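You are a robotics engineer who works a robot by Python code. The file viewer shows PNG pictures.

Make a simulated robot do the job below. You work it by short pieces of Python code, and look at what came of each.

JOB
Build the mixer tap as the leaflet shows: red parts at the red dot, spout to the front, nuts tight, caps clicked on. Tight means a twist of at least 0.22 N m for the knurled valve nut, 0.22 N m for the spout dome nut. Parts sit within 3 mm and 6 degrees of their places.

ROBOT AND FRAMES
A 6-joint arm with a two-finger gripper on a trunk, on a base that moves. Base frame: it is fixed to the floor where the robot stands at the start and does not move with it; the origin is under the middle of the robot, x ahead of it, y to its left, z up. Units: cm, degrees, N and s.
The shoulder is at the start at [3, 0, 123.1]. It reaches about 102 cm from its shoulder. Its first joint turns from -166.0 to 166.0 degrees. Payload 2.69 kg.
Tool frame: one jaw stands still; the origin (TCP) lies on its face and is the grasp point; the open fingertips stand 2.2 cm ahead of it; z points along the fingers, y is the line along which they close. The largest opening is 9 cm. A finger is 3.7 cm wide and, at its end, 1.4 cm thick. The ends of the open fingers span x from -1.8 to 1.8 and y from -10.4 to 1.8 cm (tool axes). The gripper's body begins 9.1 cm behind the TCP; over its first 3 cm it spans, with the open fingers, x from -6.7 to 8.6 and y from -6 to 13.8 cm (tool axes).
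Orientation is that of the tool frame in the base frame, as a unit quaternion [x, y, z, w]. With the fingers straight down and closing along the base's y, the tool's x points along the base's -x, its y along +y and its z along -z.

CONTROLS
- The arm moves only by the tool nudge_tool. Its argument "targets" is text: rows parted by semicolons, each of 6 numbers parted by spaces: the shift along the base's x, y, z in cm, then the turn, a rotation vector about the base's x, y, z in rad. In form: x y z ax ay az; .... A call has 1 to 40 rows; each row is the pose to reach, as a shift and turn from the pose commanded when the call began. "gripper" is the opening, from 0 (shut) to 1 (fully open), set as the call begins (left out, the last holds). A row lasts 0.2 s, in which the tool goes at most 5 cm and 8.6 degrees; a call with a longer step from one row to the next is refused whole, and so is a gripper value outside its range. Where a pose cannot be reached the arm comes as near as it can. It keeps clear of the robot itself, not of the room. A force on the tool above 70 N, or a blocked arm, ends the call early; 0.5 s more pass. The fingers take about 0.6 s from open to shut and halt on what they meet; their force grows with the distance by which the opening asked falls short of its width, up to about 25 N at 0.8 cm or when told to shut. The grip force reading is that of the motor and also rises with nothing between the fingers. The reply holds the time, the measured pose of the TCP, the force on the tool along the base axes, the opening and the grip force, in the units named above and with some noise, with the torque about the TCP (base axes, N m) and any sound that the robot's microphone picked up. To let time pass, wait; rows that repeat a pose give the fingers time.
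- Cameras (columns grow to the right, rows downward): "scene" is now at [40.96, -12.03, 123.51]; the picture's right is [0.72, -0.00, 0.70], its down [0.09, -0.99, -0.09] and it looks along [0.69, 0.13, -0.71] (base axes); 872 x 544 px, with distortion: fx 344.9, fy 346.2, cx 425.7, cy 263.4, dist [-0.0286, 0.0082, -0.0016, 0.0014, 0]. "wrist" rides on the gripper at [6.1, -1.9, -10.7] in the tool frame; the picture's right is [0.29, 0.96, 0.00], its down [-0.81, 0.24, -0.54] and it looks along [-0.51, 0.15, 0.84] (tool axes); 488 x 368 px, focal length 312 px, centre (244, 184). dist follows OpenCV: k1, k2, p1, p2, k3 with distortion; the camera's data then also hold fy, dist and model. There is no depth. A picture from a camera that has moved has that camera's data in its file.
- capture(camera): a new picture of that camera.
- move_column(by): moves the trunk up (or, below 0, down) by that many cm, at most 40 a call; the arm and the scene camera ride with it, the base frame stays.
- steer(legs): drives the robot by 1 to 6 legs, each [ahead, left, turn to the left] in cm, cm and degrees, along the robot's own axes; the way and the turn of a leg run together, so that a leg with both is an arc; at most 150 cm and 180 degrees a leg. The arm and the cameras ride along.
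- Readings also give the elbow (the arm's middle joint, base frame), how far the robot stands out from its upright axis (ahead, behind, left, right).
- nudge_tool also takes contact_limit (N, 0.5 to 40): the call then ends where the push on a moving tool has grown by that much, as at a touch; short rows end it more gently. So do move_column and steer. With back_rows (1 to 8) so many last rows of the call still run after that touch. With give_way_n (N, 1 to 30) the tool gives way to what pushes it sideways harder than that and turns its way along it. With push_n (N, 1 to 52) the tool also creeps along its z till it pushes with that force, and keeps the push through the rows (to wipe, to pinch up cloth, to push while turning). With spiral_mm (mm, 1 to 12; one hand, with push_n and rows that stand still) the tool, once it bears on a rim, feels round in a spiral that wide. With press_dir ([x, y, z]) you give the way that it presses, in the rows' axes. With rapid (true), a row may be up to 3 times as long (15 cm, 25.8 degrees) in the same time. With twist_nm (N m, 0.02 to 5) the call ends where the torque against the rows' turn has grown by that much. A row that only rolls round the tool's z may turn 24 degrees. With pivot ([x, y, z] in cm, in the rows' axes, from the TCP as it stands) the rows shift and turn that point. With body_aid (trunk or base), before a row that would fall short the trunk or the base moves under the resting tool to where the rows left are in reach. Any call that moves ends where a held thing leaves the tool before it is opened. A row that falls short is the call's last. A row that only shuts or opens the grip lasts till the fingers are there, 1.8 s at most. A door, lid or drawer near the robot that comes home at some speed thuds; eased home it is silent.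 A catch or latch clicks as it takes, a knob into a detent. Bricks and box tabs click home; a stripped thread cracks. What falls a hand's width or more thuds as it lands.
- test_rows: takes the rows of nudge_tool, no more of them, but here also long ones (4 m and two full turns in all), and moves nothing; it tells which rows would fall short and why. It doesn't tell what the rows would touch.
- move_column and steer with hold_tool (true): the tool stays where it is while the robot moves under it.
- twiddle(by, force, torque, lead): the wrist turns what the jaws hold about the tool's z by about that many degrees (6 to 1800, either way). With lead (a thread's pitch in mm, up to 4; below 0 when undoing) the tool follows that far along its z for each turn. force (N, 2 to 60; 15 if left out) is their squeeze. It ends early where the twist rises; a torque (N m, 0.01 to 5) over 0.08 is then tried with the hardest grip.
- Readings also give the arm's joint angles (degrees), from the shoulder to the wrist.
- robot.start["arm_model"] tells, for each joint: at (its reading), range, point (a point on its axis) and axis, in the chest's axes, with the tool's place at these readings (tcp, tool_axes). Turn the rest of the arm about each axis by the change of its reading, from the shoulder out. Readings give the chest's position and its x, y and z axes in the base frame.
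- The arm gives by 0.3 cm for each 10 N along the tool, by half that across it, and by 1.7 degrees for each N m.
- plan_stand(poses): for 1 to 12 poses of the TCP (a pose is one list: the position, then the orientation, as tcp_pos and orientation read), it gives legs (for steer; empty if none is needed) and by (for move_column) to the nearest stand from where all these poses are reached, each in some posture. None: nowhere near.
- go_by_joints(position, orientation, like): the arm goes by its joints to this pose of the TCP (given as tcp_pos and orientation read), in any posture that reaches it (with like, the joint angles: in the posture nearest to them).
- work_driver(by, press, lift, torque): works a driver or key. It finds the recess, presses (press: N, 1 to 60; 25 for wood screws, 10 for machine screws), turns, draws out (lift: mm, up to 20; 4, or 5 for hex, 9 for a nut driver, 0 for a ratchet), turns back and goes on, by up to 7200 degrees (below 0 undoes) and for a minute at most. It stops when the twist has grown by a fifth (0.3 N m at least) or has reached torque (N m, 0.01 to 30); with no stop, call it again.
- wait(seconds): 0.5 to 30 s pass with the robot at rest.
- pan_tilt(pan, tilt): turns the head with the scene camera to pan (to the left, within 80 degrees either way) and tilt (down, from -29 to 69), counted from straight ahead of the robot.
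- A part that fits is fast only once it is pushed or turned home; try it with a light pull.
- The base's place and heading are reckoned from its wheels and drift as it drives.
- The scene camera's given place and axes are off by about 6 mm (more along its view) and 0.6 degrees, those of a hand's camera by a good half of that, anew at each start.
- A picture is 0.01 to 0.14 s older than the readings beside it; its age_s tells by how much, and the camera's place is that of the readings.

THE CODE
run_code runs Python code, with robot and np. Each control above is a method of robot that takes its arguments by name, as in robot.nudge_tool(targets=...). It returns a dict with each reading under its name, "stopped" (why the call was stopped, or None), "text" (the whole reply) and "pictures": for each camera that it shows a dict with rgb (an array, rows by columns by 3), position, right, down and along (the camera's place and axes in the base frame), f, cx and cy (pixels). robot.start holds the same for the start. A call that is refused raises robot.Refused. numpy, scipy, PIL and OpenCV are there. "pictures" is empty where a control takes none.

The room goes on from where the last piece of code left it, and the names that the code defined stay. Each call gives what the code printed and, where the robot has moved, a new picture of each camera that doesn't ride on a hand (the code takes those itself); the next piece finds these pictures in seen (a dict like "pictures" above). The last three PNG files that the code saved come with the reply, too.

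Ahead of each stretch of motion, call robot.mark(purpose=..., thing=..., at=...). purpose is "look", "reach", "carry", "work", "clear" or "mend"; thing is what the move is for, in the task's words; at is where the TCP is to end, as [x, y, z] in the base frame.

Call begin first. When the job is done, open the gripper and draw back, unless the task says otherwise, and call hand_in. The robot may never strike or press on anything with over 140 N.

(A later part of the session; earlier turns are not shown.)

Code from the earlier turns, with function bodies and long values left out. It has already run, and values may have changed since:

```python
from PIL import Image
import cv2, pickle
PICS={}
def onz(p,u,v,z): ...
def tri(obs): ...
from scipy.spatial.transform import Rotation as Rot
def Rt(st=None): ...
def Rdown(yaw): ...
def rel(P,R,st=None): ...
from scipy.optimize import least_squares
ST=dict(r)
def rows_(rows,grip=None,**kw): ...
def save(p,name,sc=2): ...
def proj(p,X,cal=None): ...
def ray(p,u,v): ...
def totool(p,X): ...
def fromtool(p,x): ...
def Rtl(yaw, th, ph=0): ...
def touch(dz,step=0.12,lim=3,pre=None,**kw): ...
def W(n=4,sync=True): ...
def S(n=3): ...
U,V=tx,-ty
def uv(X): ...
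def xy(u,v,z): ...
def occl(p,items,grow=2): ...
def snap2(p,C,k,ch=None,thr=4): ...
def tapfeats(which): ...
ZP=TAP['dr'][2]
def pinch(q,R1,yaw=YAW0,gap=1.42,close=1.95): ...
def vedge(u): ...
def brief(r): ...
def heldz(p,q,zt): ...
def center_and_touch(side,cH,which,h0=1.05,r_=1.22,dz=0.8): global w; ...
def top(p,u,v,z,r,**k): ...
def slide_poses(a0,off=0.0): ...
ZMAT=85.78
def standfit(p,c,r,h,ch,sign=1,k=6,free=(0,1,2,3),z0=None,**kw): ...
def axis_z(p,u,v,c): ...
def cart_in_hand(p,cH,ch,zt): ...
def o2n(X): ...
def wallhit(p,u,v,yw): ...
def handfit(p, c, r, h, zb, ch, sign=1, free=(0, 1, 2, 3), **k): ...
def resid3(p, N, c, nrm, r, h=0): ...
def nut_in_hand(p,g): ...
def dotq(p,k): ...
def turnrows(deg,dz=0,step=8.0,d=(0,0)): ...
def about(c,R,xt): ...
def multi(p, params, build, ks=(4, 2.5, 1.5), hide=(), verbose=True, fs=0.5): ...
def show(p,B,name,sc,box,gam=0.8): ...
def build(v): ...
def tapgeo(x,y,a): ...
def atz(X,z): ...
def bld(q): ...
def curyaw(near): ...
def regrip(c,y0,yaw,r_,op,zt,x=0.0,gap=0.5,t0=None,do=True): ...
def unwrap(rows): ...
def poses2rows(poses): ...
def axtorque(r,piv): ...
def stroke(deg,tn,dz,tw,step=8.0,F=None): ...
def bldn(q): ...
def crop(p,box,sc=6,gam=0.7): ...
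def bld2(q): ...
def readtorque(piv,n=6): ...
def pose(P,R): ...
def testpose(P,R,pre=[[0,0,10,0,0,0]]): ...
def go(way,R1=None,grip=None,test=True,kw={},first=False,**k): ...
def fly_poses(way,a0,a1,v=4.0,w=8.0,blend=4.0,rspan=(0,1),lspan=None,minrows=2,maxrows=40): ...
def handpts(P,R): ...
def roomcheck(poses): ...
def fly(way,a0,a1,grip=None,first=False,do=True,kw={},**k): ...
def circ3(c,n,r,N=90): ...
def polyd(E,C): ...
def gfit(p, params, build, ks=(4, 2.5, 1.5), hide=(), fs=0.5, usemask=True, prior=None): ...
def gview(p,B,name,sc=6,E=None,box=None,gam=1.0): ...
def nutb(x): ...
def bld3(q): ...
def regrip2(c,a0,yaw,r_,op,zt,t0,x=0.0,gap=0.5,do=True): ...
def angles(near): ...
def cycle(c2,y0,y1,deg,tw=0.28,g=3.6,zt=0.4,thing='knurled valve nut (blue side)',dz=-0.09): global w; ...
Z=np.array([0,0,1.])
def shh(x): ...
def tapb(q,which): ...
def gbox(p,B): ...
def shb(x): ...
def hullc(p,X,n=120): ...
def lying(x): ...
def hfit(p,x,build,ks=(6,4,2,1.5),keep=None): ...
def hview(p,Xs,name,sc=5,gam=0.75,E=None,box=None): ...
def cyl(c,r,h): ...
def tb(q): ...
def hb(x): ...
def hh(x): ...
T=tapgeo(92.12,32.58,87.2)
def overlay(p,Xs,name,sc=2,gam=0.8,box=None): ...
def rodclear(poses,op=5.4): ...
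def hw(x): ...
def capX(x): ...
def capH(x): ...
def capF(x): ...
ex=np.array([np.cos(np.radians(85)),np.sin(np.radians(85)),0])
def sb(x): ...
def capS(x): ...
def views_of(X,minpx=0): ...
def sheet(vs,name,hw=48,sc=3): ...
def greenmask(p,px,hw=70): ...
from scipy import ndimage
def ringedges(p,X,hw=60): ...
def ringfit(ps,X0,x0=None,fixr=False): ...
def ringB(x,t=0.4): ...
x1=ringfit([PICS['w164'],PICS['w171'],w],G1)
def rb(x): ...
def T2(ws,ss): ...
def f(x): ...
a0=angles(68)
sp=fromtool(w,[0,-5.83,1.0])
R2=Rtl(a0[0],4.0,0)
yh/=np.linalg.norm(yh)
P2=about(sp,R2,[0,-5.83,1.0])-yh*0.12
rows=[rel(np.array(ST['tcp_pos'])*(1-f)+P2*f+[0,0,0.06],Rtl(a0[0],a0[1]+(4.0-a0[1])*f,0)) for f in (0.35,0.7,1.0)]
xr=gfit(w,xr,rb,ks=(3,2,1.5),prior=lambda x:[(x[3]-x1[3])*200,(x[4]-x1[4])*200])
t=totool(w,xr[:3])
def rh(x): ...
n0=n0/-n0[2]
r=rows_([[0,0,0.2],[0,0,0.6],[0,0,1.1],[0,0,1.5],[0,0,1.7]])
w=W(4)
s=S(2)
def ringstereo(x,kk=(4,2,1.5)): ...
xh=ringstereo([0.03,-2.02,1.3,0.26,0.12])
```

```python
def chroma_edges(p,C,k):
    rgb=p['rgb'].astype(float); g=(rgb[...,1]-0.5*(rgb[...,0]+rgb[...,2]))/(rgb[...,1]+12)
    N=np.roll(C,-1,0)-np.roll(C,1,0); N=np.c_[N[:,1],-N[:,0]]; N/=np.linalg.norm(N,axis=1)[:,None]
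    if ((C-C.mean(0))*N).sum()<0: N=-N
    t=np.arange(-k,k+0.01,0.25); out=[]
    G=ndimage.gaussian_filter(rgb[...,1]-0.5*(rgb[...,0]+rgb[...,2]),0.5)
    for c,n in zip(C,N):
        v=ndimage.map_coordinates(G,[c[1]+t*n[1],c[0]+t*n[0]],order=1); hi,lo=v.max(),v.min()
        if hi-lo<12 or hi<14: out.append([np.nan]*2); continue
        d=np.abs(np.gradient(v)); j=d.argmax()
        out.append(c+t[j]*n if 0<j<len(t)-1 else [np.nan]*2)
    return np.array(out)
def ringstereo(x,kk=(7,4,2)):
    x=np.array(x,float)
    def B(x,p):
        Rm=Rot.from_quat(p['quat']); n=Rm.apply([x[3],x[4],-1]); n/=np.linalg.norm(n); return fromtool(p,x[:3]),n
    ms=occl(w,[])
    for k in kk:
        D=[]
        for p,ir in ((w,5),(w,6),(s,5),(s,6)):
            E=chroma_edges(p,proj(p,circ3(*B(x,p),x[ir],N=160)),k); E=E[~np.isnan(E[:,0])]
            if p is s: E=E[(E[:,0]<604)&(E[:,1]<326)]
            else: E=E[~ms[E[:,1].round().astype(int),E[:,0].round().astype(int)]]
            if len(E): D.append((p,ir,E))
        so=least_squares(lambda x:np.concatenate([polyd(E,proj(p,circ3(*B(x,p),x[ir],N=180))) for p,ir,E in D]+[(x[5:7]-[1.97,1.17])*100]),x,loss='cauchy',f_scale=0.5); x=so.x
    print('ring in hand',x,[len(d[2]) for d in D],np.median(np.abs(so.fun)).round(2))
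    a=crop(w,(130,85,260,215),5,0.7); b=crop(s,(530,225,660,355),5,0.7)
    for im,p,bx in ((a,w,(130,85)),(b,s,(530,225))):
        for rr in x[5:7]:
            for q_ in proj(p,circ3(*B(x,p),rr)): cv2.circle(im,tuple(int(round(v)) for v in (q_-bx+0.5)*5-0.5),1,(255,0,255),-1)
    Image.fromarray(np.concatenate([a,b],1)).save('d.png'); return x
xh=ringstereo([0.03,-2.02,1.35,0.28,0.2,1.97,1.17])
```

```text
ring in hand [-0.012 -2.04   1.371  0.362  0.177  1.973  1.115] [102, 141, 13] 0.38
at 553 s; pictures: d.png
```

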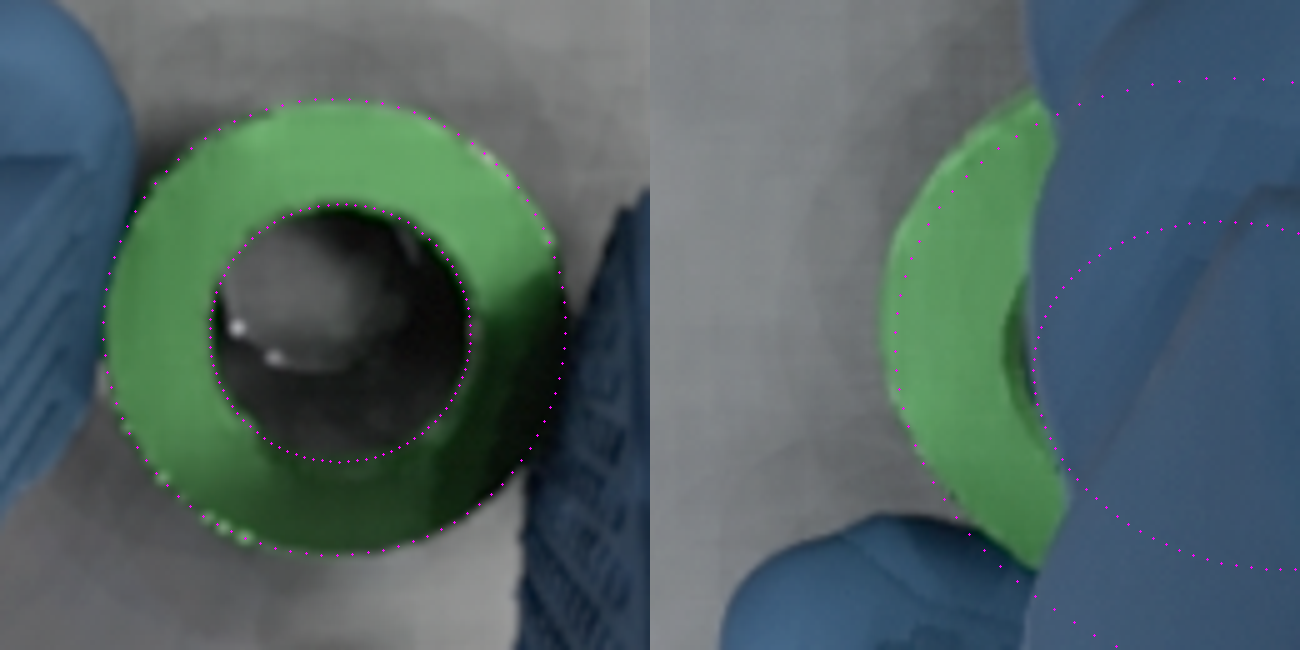

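```python
cG=np.array([0.0,-2.02,1.33]); P0=np.array(ST['tcp_pos']); T=tapgeo(92.03,32.7,87.3); R1=Rtl(87,6.5,15)
P1=about(atz(T['P'],95.3),R1,cG)
r=fly([atz(P0+1*V,92),xy(91,30,98.3),atz(P1-3*ex,98.3),P1],(68,4,0),(87,6.5,15),blend=3,v=2.0,rspan=(0.1,0.8))
w=W(4); save(w,'c.png'); print('width',3.45+r['grasp_force']/31)
```

```text
22 rows; wall, leaflet (np.float64(20.3), np.float64(10.9)) 
t 558.9 tcp [93.96, 32.2, 96.72] yaw 86.7 zax [ 7.1 14.4] F [-0.1, 0.7, 0.0] M [0.02, 0.01, -0.04] open 3.89 gf 12.6 j7 -81.7  
width 3.856451612903226
at 559 s; pictures: scene, c.png
```

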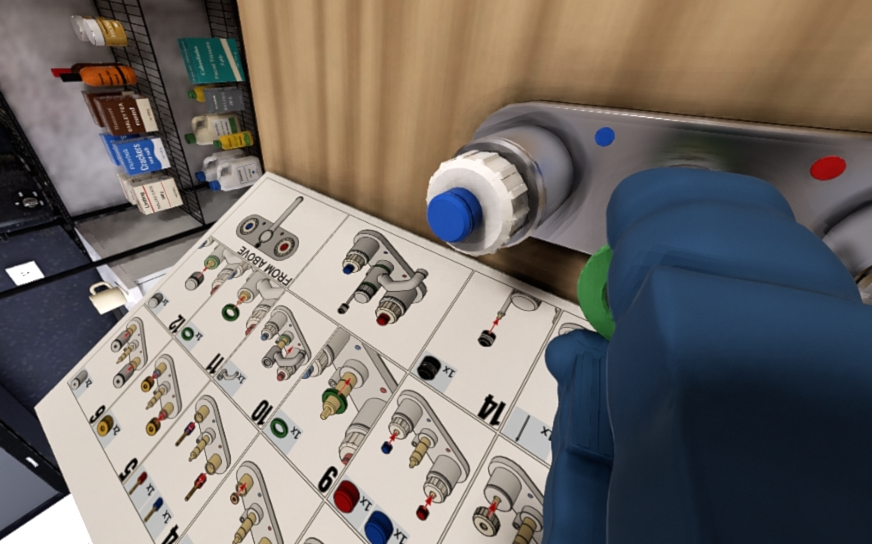

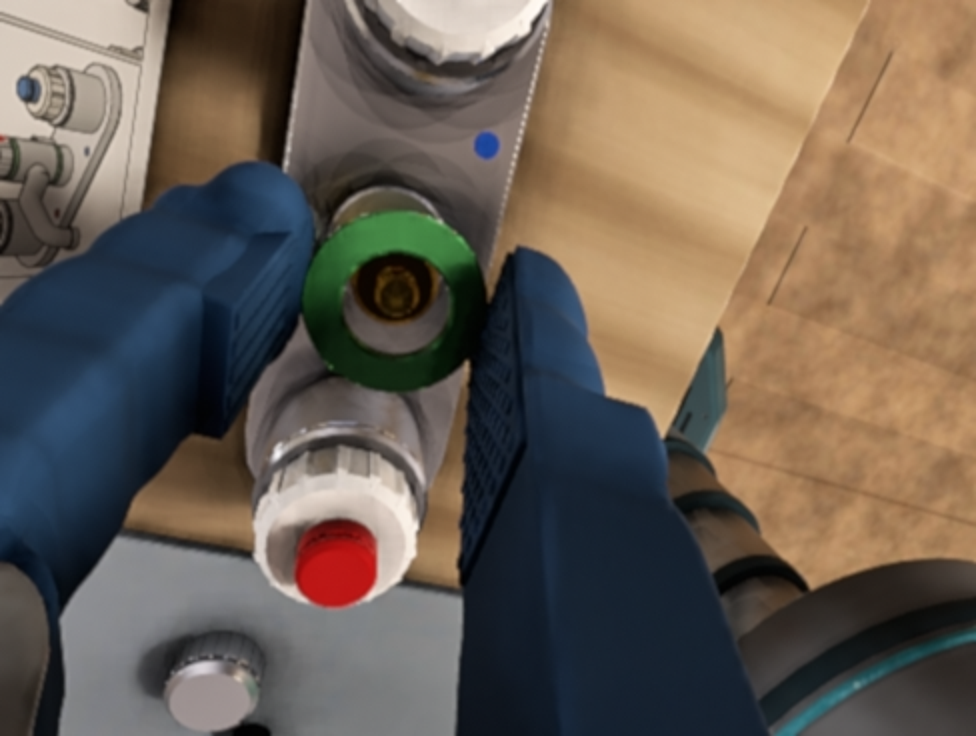

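```python
def rh(x):
    Rm=Rot.from_quat(w['quat']); n=Rm.apply([x[3],x[4],-1]); n/=np.linalg.norm(n); c=fromtool(w,x[:3]); return [(c,n,1.97,None),(c,n,1.13,(0,180))]
xh=gfit(w,[0,-2.02,1.33,0.26,0.12],rh,ks=(2,1.5,1.5),prior=lambda x:[(x[3]-0.26)*100,(x[4]-0.12)*100]); cr=fromtool(w,xh[:3]); print(cr)
def pb(x): return [(np.array([x[0],x[1],ZP+6.46-0.1]),Z,1.056,(180,60)),(np.array([x[0],x[1],ZP+7.82-0.08]),Z,0.48,(180,100)),(np.array([x[0],x[1],ZP+1.48-0.1]),Z,1.94,(0,45))]
xp=gfit(w,T['P'][:2],pb,ks=(3,2,1.5)); gview(w,pb(xp)+rh(xh),'d.png',sc=7,gam=0.5,E=gfit.E); print(xp-cr[:2])
```

```text
gfit [-0.004 -2.03   1.351  0.331  0.122] [57, 83] med 0.4
[92.26  32.759 95.362]
gfit [91.963 32.595] [9, 36, 9] med 0.56
[-0.297 -0.164]
at 559 s; pictures: d.png
```

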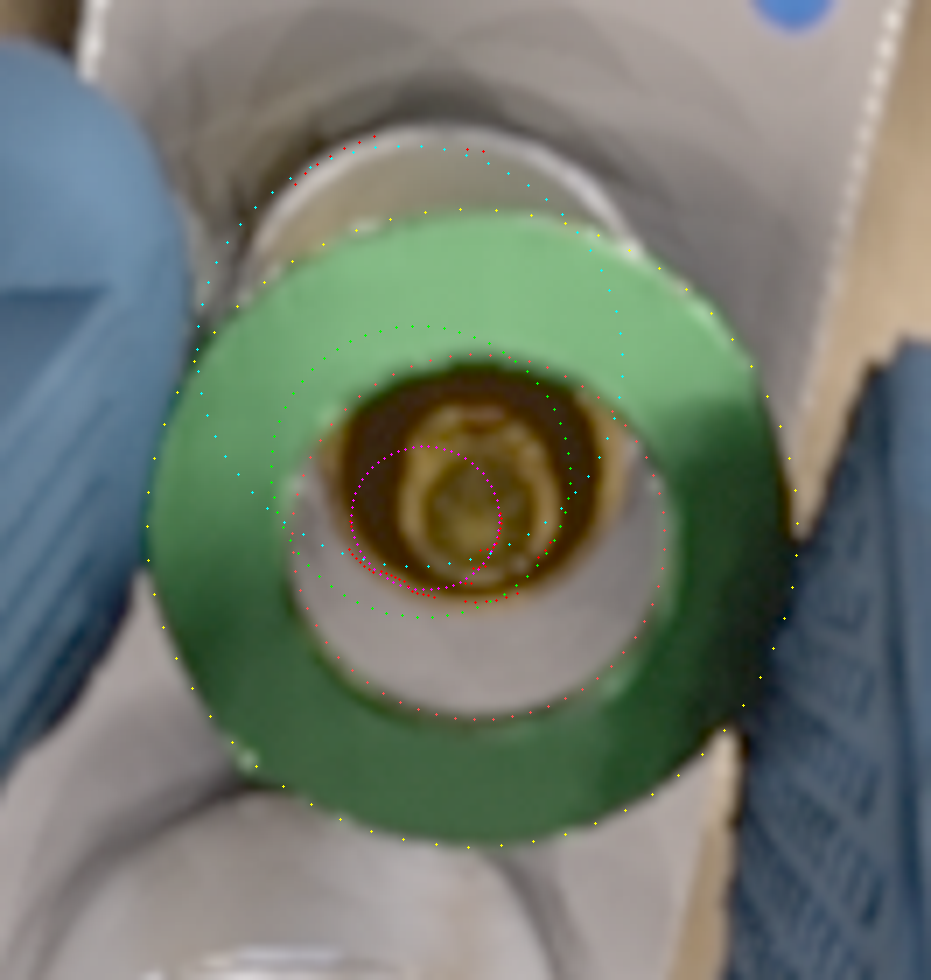

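```python
bx=gbox(w,pb(xp)+rh(xh)); g=onz(w,(481+0.5)/7-0.5+bx[0],(512+0.5)/7-0.5+bx[1],ZP+7.82); print(g)
xp=gfit(w,g[:2],pb,ks=(2,1.5,1.5)); gview(w,pb(xp)+rh(xh),'d.png',sc=7,gam=0.5,E=gfit.E); print(xp-cr[:2])
```

```text
[92.306 32.713 94.34 ]
gfit [92.336 32.756] [27, 34, 10] med 0.37
[ 0.076 -0.003]
at 559 s; pictures: d.png
```

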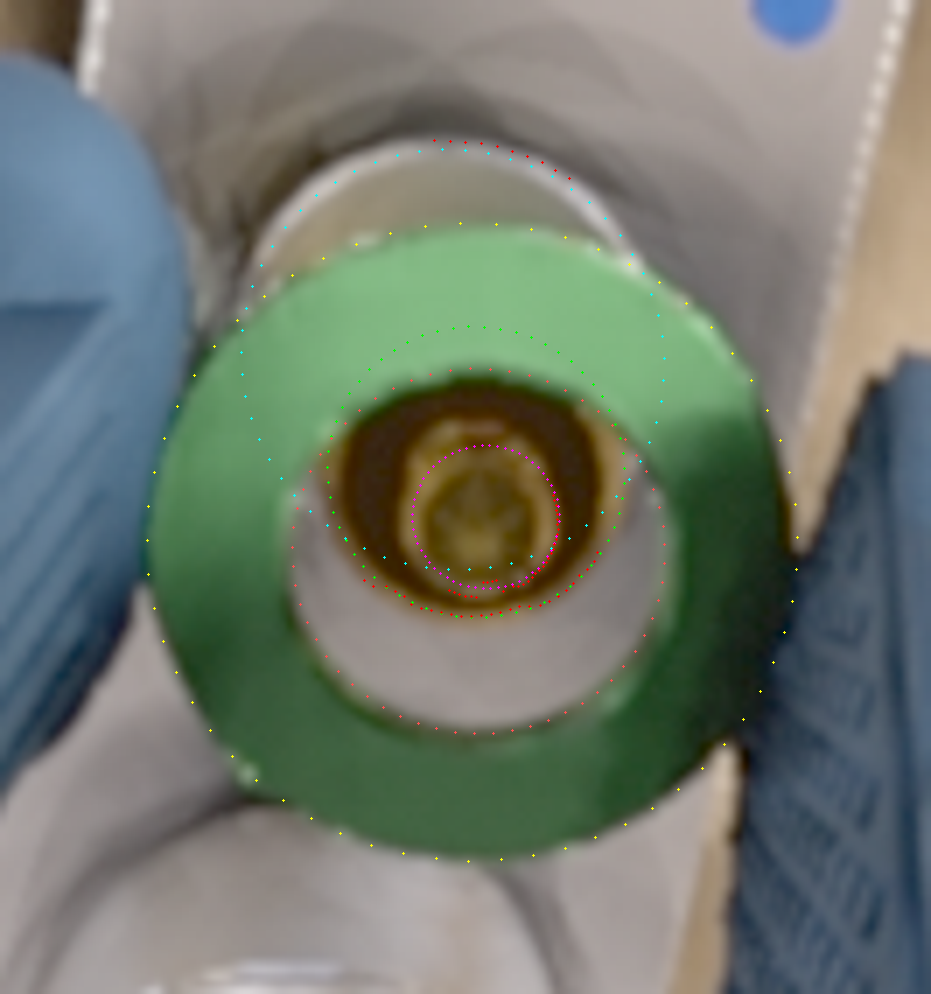

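```python
d=np.array([0.05,-0.02,0]); z0=cr[2]
zs=[95.1,94.7,94.3,93.95,93.7,93.55,93.42,93.3,93.18,93.05,92.9,92.7,92.4,92.0,91.55,91.1,90.65,90.3,90.0,89.8,89.62]
r=rows_([list(d+[0,0,z-z0]) for z in zs],contact_limit=3)
w=W(4); save(w,'c.png'); xh=gfit(w,xh,rh,ks=(2,1.5,1.5),prior=lambda x:[(x[3]-0.26)*100,(x[4]-0.12)*100]); print(fromtool(w,xh[:3]))
```

```text
t 562.9 tcp [94.03, 31.97, 92.49] yaw 86.5 zax [ 7.1 14.3] F [-1.1, -0.3, 1.3] M [0.03, -0.02, 0.01] open 3.89 gf 12.5 j7 -73.4 STOP stopped in row 18: the force on the tool changed by as much as was ask 
gfit [ 0.038 -2.03   1.31   0.312  0.119] [60, 42] med 0.24
[92.162 32.735 91.189]
at 563 s; pictures: scene, c.png
```

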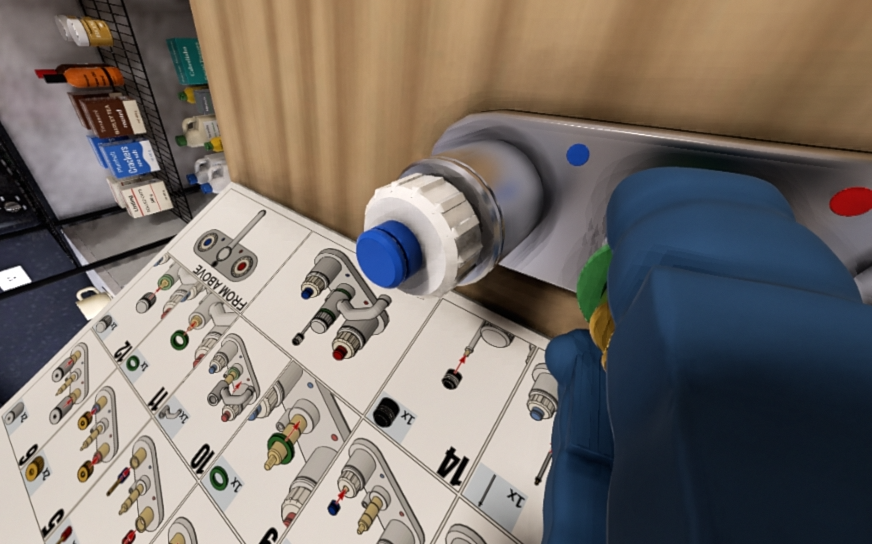

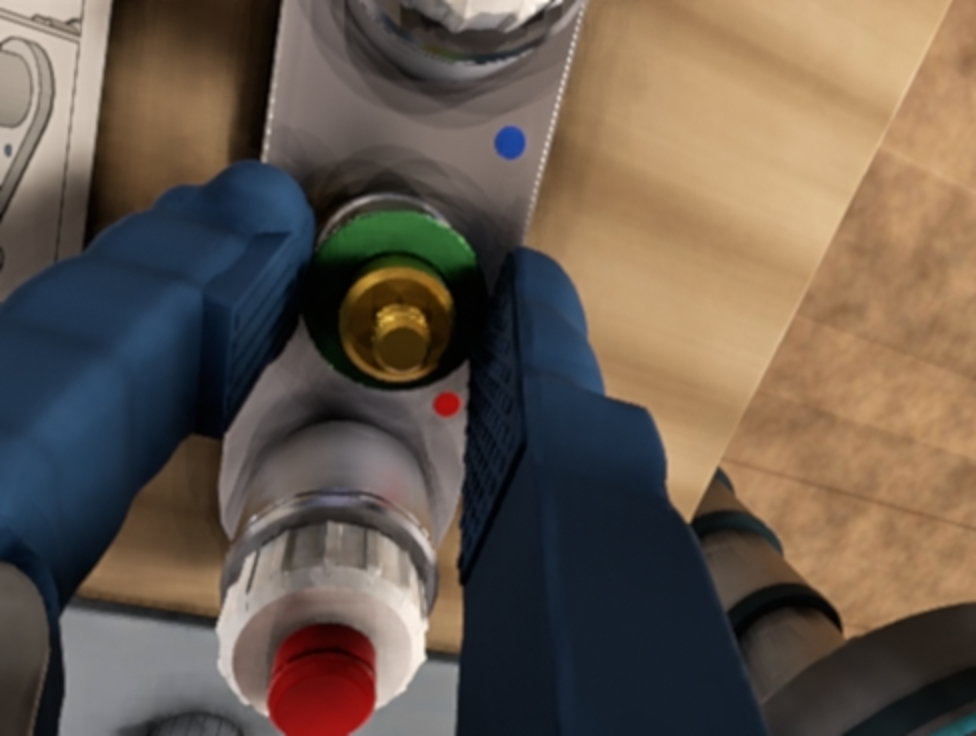

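```python
z0=fromtool(w,xh[:3])[2]; d=np.array([-0.06,-0.01,0])
zs=[91.15,91.05,90.9,90.7,90.45,90.2,90.0,89.85,89.72,89.62]
r=rows_([list(d+[0,0,z-z0]) for z in zs],contact_limit=5)
w=W(4); save(w,'c.png'); xh=gfit(w,xh,rh,ks=(2,1.5,1.5),prior=lambda x:[(x[3]-0.26)*100,(x[4]-0.12)*100]); print(fromtool(w,xh[:3]))
```

```text
t 565.2 tcp [93.93, 32.2, 90.95] yaw 86.6 zax [ 6.9 14.4] F [1.0, -0.3, 1.3] M [-0.03, 0.01, 0.05] open 3.89 gf 12.6 j7 -70.3  
gfit [ 0.05  -2.077  1.314  0.259  0.12 ] [41, 57] med 0.41
[92.109 32.843 89.673]
at 565 s; pictures: scene, c.png
```

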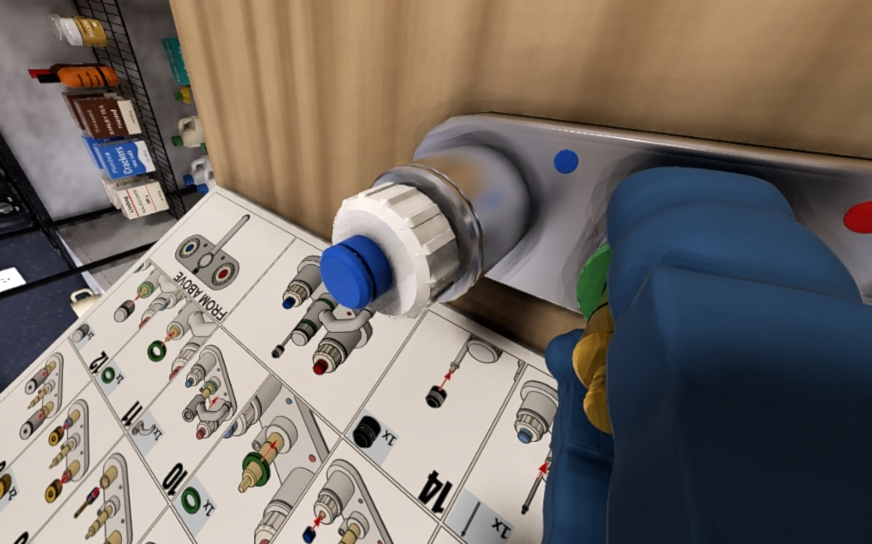

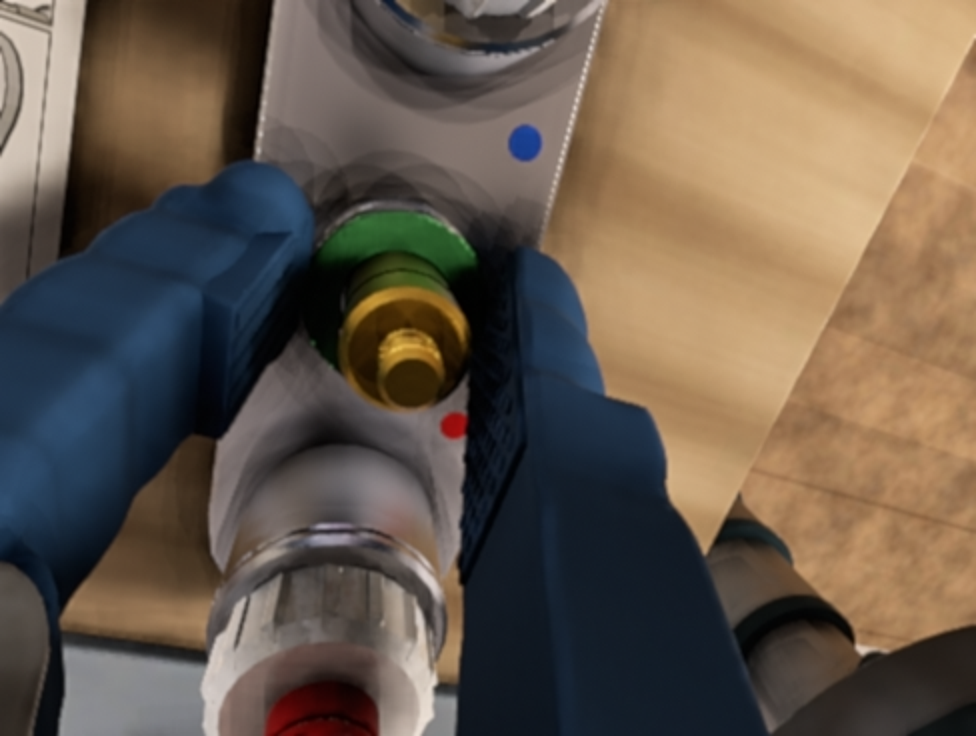

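```python
robot.mark(purpose='clear',thing='green ring (first)',at=[float(v) for v in np.array(ST['tcp_pos'])+[0.2,0,0.3]])
yh=Rt().apply([0,1,0]); yh[2]=0; yh/=np.linalg.norm(yh)
r=rows_([[0,0,0.05],list(yh*0.25+[0,0,0.3]),list(yh*0.3+[0,0,0.8])],grip=4.9)
w=W(4); s=S(2); save(w,'c.png')
def rw(x): return [(np.array(x[:3]),Z,1.97,(0,100))]
xr=gfit(w,[92.2,32.75,88.45],rw,ks=(4,2,1.5)); gview(w,rw(xr)+pb(xr),'d.png',sc=6,gam=0.6,E=gfit.E)
```

```text
t 566.5 tcp [94.21, 32.08, 91.76] yaw 86.7 zax [ 7.1 14.4] F [-0.5, -0.3, -0.2] M [0.01, -0.01, -0.01] open 4.87 gf 0.1 j7 -71.8  
gfit [92.07  32.903 88.81 ] [40] med 0.19
at 566 s; pictures: scene, c.png, d.png
```

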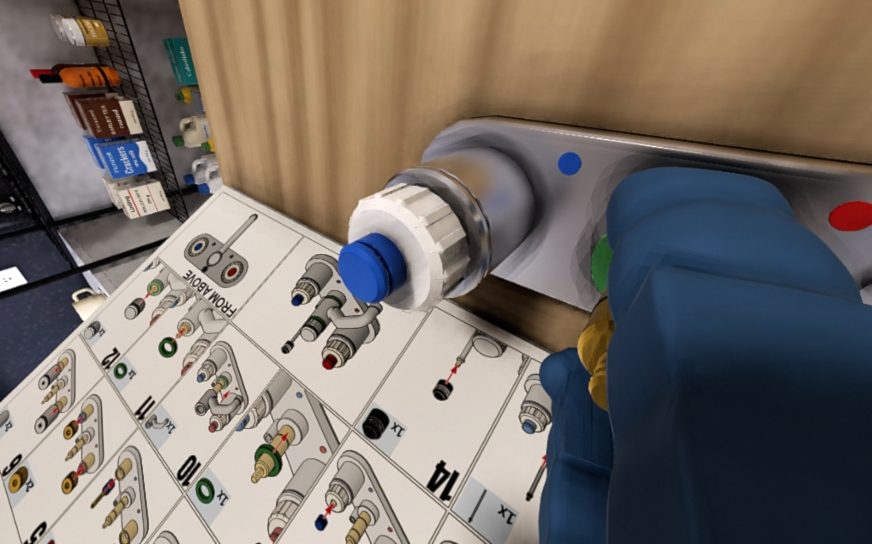

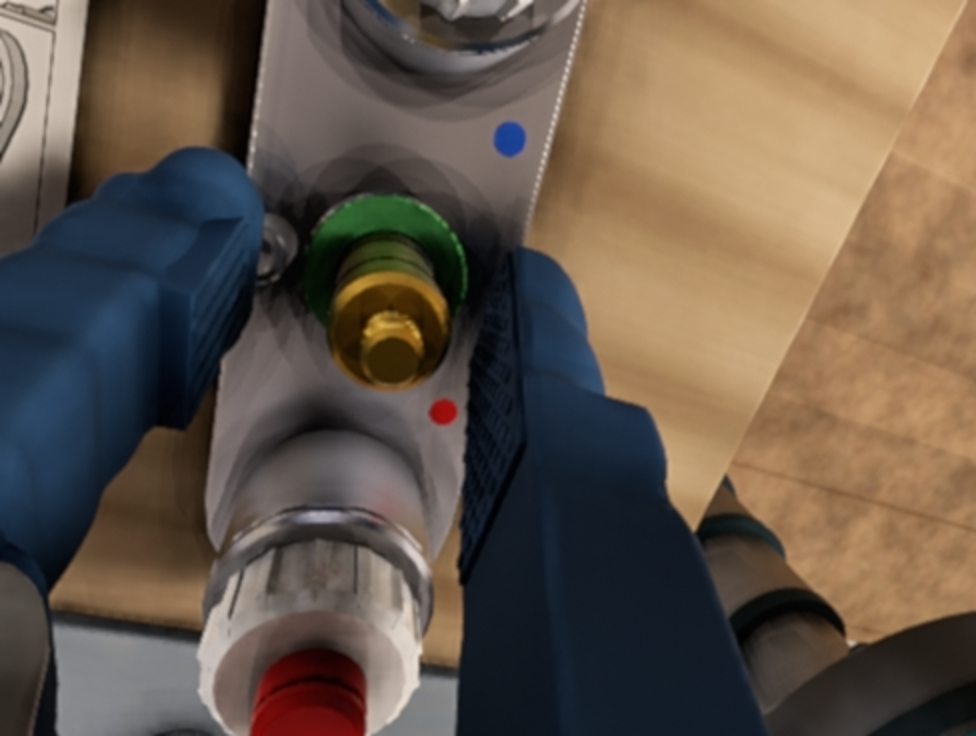

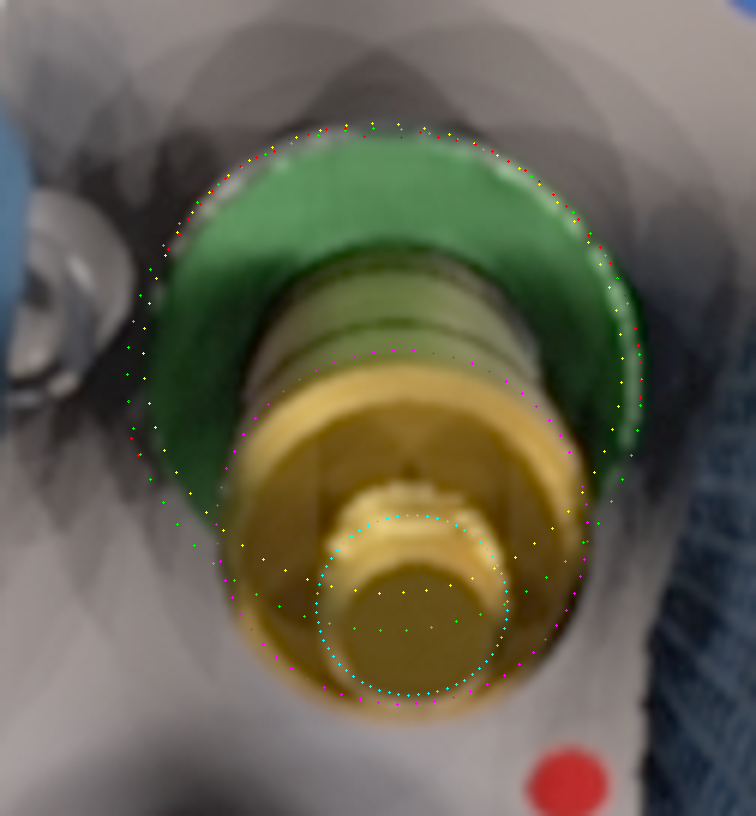

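```python
def onx(p,u,v,x):
    o,d=ray(p,u,v); o=totool(p,o); d=Rot.from_quat(p['quat']).inv().apply(d); return (o+d*(x-o[0])/d[0]).round(2)
p=PICS['w150']
for px in [(560,268),(585,320),(603,395),(645,408),(667,470),(690,530),(730,640),(765,730)]: print('fixed',onx(p,px[0]/2,px[1]/2,1.6),onx(p,px[0]/2,px[1]/2,2.1))
for px in [(185,175),(135,190),(125,205),(70,235),(55,255),(5,280)]: print('moving',onx(p,px[0]/2,px[1]/2,1.6),onx(p,px[0]/2,px[1]/2,2.1))
p=PICS['w129']; g=onz(p,905/2,197/2,ZMAT+4.5); 
def hubw(x): return [(np.array(x[:3]),Z,x[3],None),(np.array(x[:3]),Z,x[4],None),(atz(x,ZMAT),Z,x[5],(0,50))]
print(uv(g)); p=PICS['w139']; g=onz(p,836/2,62/2,ZMAT+4.5); print(uv(g))
overlay(PICS['s78'],[cyl(xy(60,25,ZMAT+4.5),2,4.5)],'c.png',sc=5,box=(90,230,330,410))
```

```text
fixed [1.6  1.15 1.82] [2.1  0.83 0.5 ]
fixed [ 1.6   1.41 -0.41] [ 2.1   1.06 -1.5 ]
fixed [ 1.6   1.36 -2.86] [ 2.1   1.02 -3.69]
fixed [ 1.6   2.04 -2.93] [ 2.1   1.63 -3.75]
fixed [ 1.6   2.04 -4.34] [ 2.1   1.62 -5.01]
fixed [ 1.6   2.06 -5.4 ] [ 2.1   1.64 -5.96]
fixed [ 1.6   2.06 -6.86] [ 2.1   1.65 -7.26]
fixed [ 1.6   2.09 -7.73] [ 2.1   1.67 -8.05]
moving [ 1.6  -6.39  1.12] [ 2.1  -5.92 -0.13]
moving [ 1.6  -6.71 -0.14] [ 2.1  -6.2  -1.26]
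moving [ 1.6  -6.56 -0.81] [ 2.1  -6.07 -1.85]
moving [ 1.6  -6.64 -2.22] [ 2.1  -6.14 -3.12]
moving [ 1.6  -6.49 -2.85] [ 2.1  -6.01 -3.68]
moving [ 1.6  -6.59 -3.71] [ 2.1  -6.09 -4.45]
[60.418 24.318 90.28 ]
[60.136 24.585 90.28 ]
at 566 s; pictures: c.png
```

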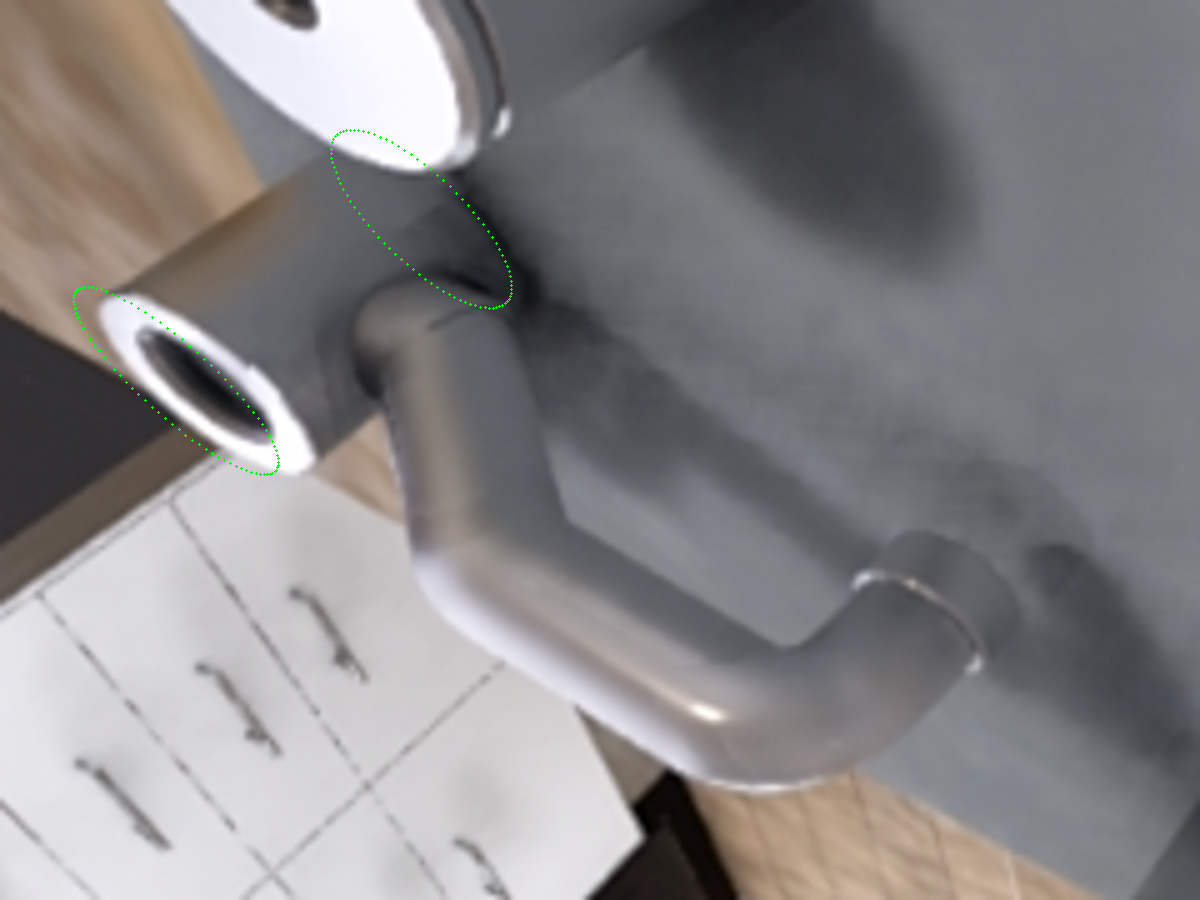

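```python
P0=np.array(ST['tcp_pos']); HS=xy(60.2,24.5,ZMAT+4.5); R1=Rdown(-101.5); P1=about(HS,R1,[0,-2.45,4.6])
robot.mark(purpose='reach',thing='spout',at=[float(v) for v in about(HS,R1,[0,-2.05,-0.8])])
way=[atz(P0,98.4),xy(86,28,98.4),xy(66,24.5,98),P1]
r=fly(way,(86.7,6.5,15),(-101.5,0,0),blend=2.5,rspan=(0.1,0.95),lspan=(0.08,0.4),grip=5.0)
w=W(4); s=S(2); save(w,'c.png')
```

```text
35 rows; wall, leaflet (np.float64(27.4), np.float64(6.8)) 
t 573.9 tcp [60.48, 16.84, 94.87] yaw -101.6 zax [ 0.1 -0.2] F [-0.5, 0.5, -1.3] M [0.03, 0.02, -0.03] open 4.98 gf 0.0 j7 88.6
at 574 s; pictures: scene, c.png
```

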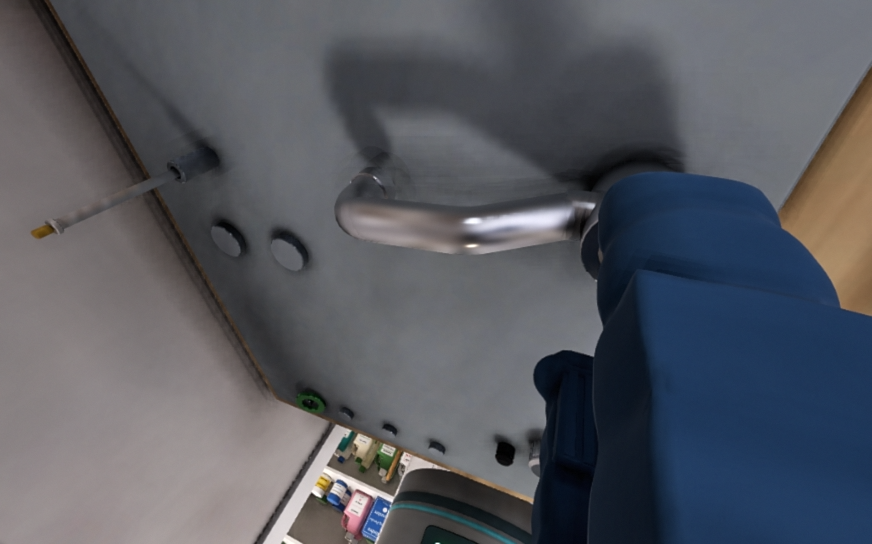

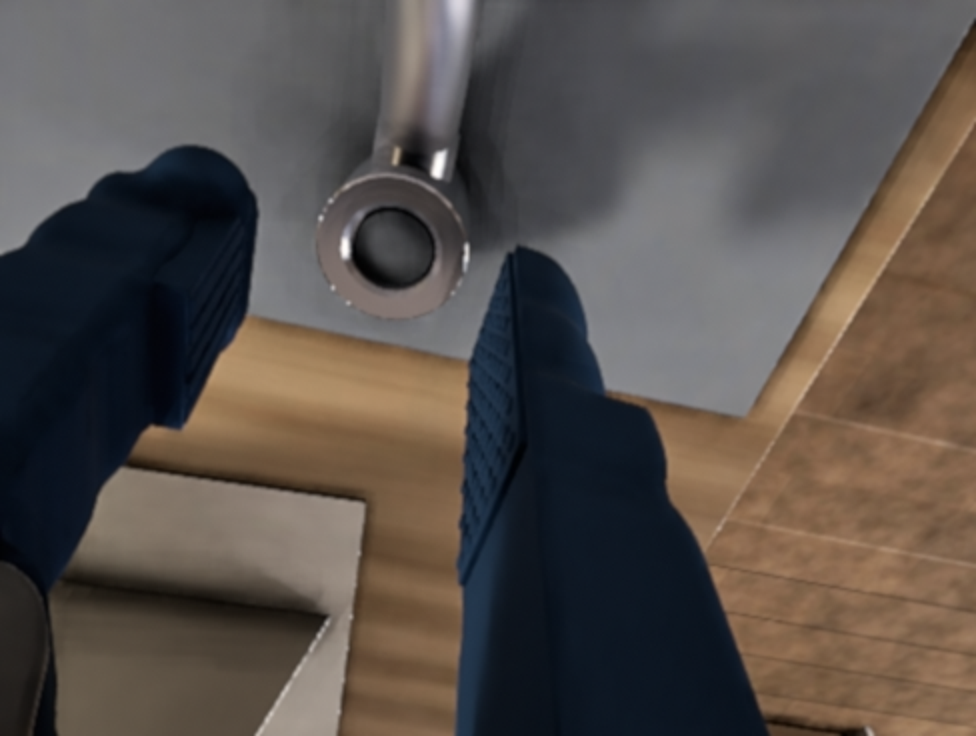

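```python
PICS['spw']=w; PICS['sps']=s
def hubB(x):
    n=np.array([x[3],x[4],1.]); n/=np.linalg.norm(n); c=np.array(x[:3]); return [(c,n,x[5],None),(c,n,x[6],None)]
def mgfit(ps,x,build,ks=(4,2,1.5),offs=30):
    x=np.r_[x,np.zeros(2*len(ps))]; m=len(x)-2*len(ps)
    for k in ks:
        D=[]
        for j,p in enumerate(ps):
            ms=occl(p,[])
            for i,b in enumerate(build(x[:m])):
                E=snap2(p,proj(p,circ3(b[0]+np.r_[x[m+2*j:m+2*j+2],0],b[1],b[2])),k); E=E[~np.isnan(E[:,0])]; E=E[~ms[E[:,1].round().astype(int),E[:,0].round().astype(int)]]
                if len(E): D.append((j,i,E))
        def f(x):
            B=build(x[:m]); return np.concatenate([polyd(E,proj(ps[j],circ3(B[i][0]+np.r_[x[m+2*j:m+2*j+2],0],B[i][1],B[i][2],150))) for j,i,E in D]+[x[m:]*offs])
        so=least_squares(f,x,loss='cauchy',f_scale=0.5); x=so.x
    print('mgfit',x.round(3),np.median(np.abs(so.fun)).round(2)); return x
g=onz(w,392/2,245/2,ZMAT+4.5)
xs=mgfit([w,PICS['w129'],PICS['w139']],np.r_[g,0,0,1.95,1.3],hubB,ks=(6,4,2,1.5)); print(uv(xs[:3]),np.degrees(np.arctan(np.hypot(*xs[3:5]))),np.degrees(np.arctan2(xs[4],xs[3])))
gview(w,hubB(xs),'c.png',sc=7,gam=0.7)
a=crop(PICS['w134'],(140,190,240,290),5,0.7); b=crop(s,(325,135,425,235),5,0.7); c_=crop(PICS['s78'],(225,315,325,415),5,0.7)
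Image.fromarray(np.concatenate([a,b,c_],1)).save('d.png')
```

```text
mgfit [62.682 17.142 89.16   0.02  -0.124  2.057  1.188  0.289  0.006 -0.008  0.197  0.007 -0.031] 0.26
[59.952 25.072 89.16 ] 7.188656083793741 -80.77376867453845
at 574 s; pictures: c.png, d.png
```

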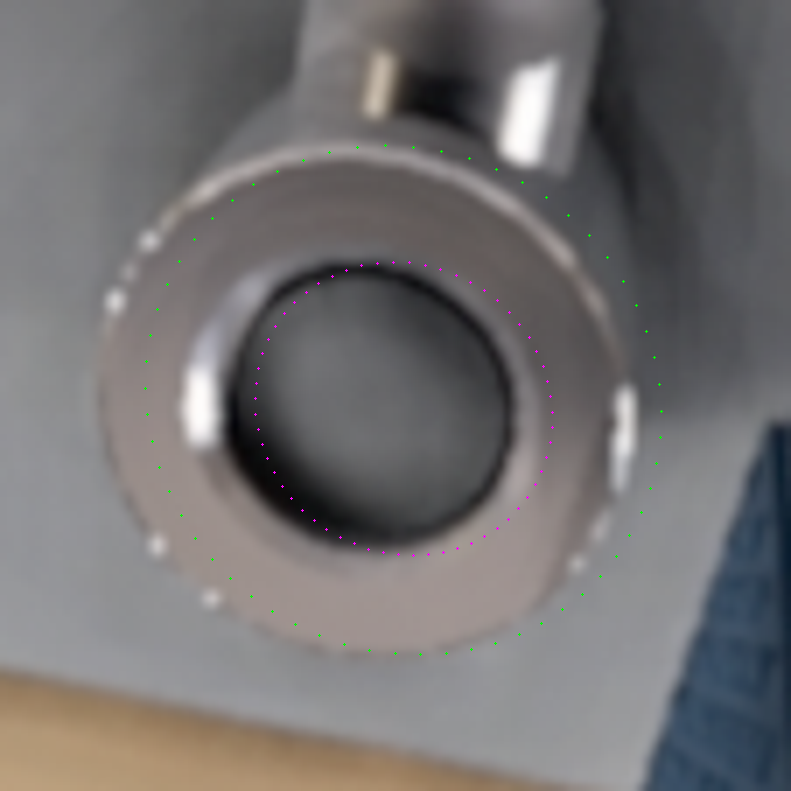

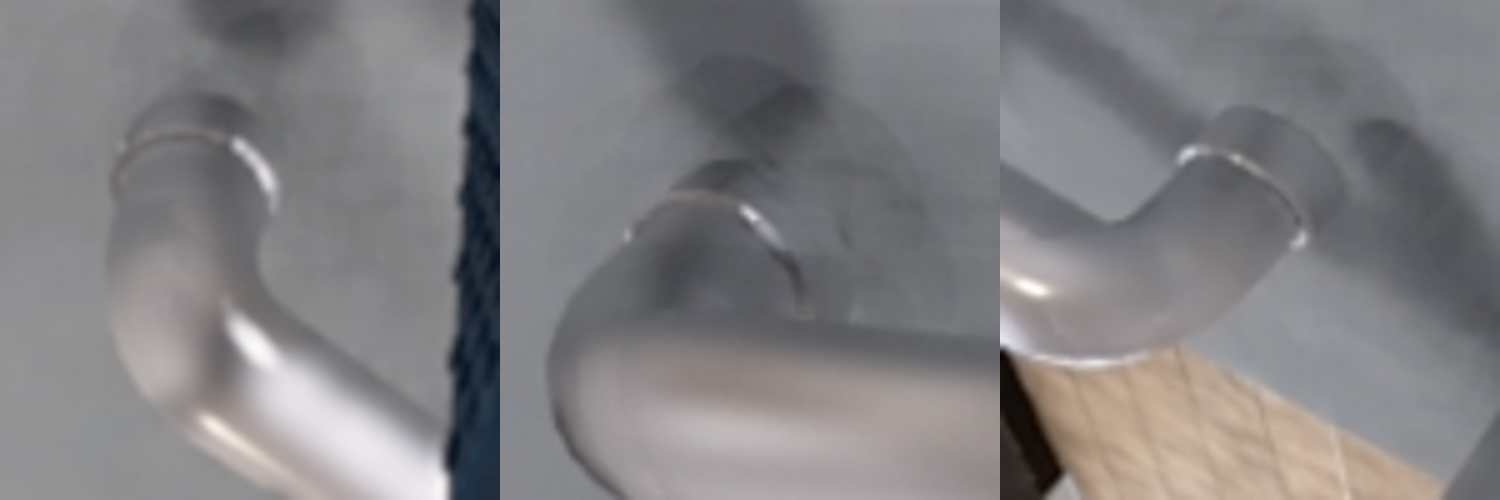

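```python
def hubU(x): c=np.array(x[:3]); return [(c,Z,x[3],None)]
X,e=tri([(w,392/2,247/2),(PICS['w129'],908/2,197/2),(PICS['w139'],836/2,64/2)]); print(uv(X),np.round(e,2))
xs=mgfit([w,PICS['w129'],PICS['w139']],np.r_[X,1.97],hubU,ks=(4,2,1.5),offs=60); print(uv(xs[:3]),xs[2]-ZMAT)
HS=xs[:3]+np.r_[xs[4:6],0]
gview(w,[(HS,Z,xs[3],None),(HS,Z,1.3,None),(HS-0.15*Z,Z,1.12,None),(atz(HS,ZMAT),Z,xs[3],None)],'c.png',sc=7,gam=0.7)
N,e=tri([(PICS['w134'],140+195/5,190+195/5),(s,325+(715-500)/5,135+270/5),(PICS['s78'],225+(1238-1000)/5,315+200/5)]); print('nozzle',uv(N),np.round(e,2))
d=N-HS; print('bearing',np.degrees(np.arctan2(d[1],d[0])),np.hypot(d[0],d[1]))
```

```text
[60.138 24.758 89.842] [0.06 0.1  0.11]
mgfit [62.823 16.956 89.838  2.028  0.001  0.     0.001  0.    -0.003 -0.076] 0.41
[60.116 24.906 89.838] 4.057582496625301
nozzle [59.936 11.908 88.362] [0.09 0.12 0.09]
bearing -98.20014025413705 12.99995183027913
at 574 s; pictures: c.png
```

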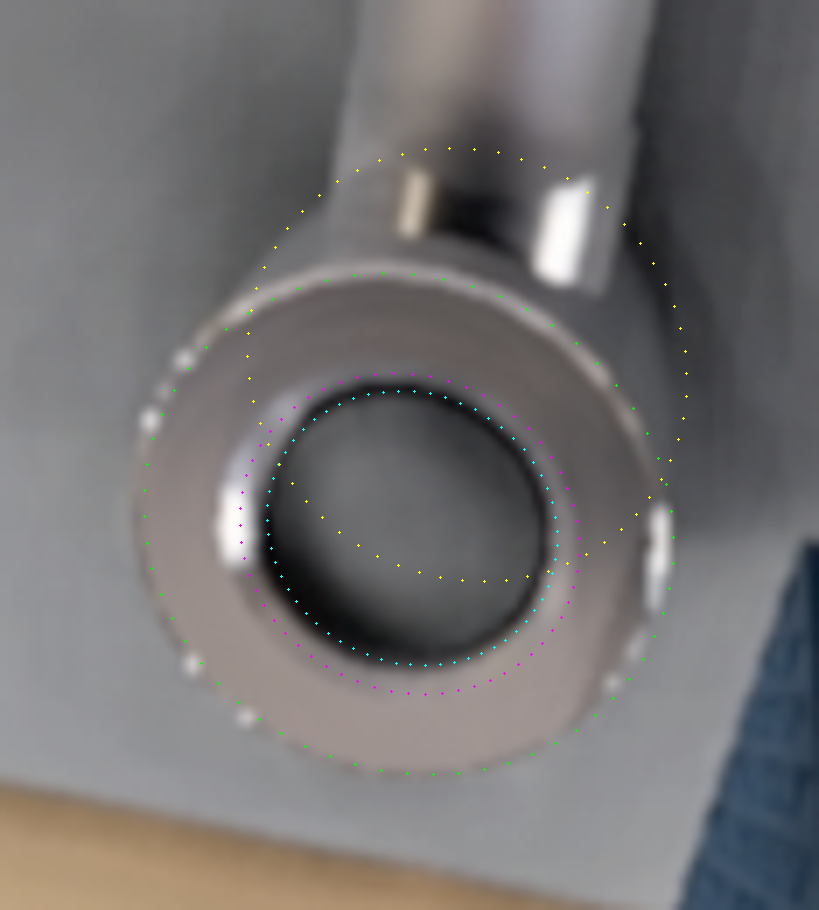

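```python
HS=np.array([62.87,16.95,ZMAT+4.06]); R1=Rdown(-98.2)
r=go([about(HS,R1,[0,-2.45,1.8]),about(HS,R1,[0,-2.4,-0.3]),about(HS,R1,[0,-2.22,-0.95])],R1,v=1.3,blend=0.5,rspan=(0,0.4))
r=rows_([list(Rt().apply([0,-0.12,0]))]*4,grip=3.3)
w=W(4); s=S(2); save(w,'c.png'); print('width',3.3+r['grasp_force']/31)
def hubH(x):
    Rm=Rot.from_quat(w['quat']); n=Rm.apply([x[3],x[4],-1]); n/=np.linalg.norm(n); c=fromtool(w,x[:3])
    return [(c-0.05*n,n,2.04,[(180,75),(0,60)]),(c-0.2*n,n,1.12,(180,80)),(c-4.03*n,n,2.04,[(50,18),(-50,18)])]
xh=gfit(w,[0,-2.08,-0.95,0,0],hubH,ks=(4,2,1.5),prior=lambda x:[x[3]*50,x[4]*50]); gview(w,hubH(xh),'d.png',sc=6,gam=0.7,E=gfit.E)
PICS['spg_w']=w; PICS['spg_s']=s
```

```text
t 576.3 tcp [60.86, 17.22, 88.85] yaw -98.2 zax [0.  0.3] F [-0.4, -0.4, 0.4] M [0.01, 0.01, 0.01] open 4.98 gf 0.1 j7 85.6  
t 577.2 tcp [60.92, 17.23, 88.74] yaw -98.2 zax [-0.1  0.2] F [-2.5, -0.8, -0.8] M [0.05, 0.03, 0.02] open 3.94 gf 19.6 j7 85.6  {'mean force': [-2.44, -0.18, 0.03]}
width 3.932258064516129
gfit [-0.045 -2.138 -1.096  0.008 -0.016] [56, 33, 16] med 0.59
at 577 s; pictures: scene, c.png, d.png
```

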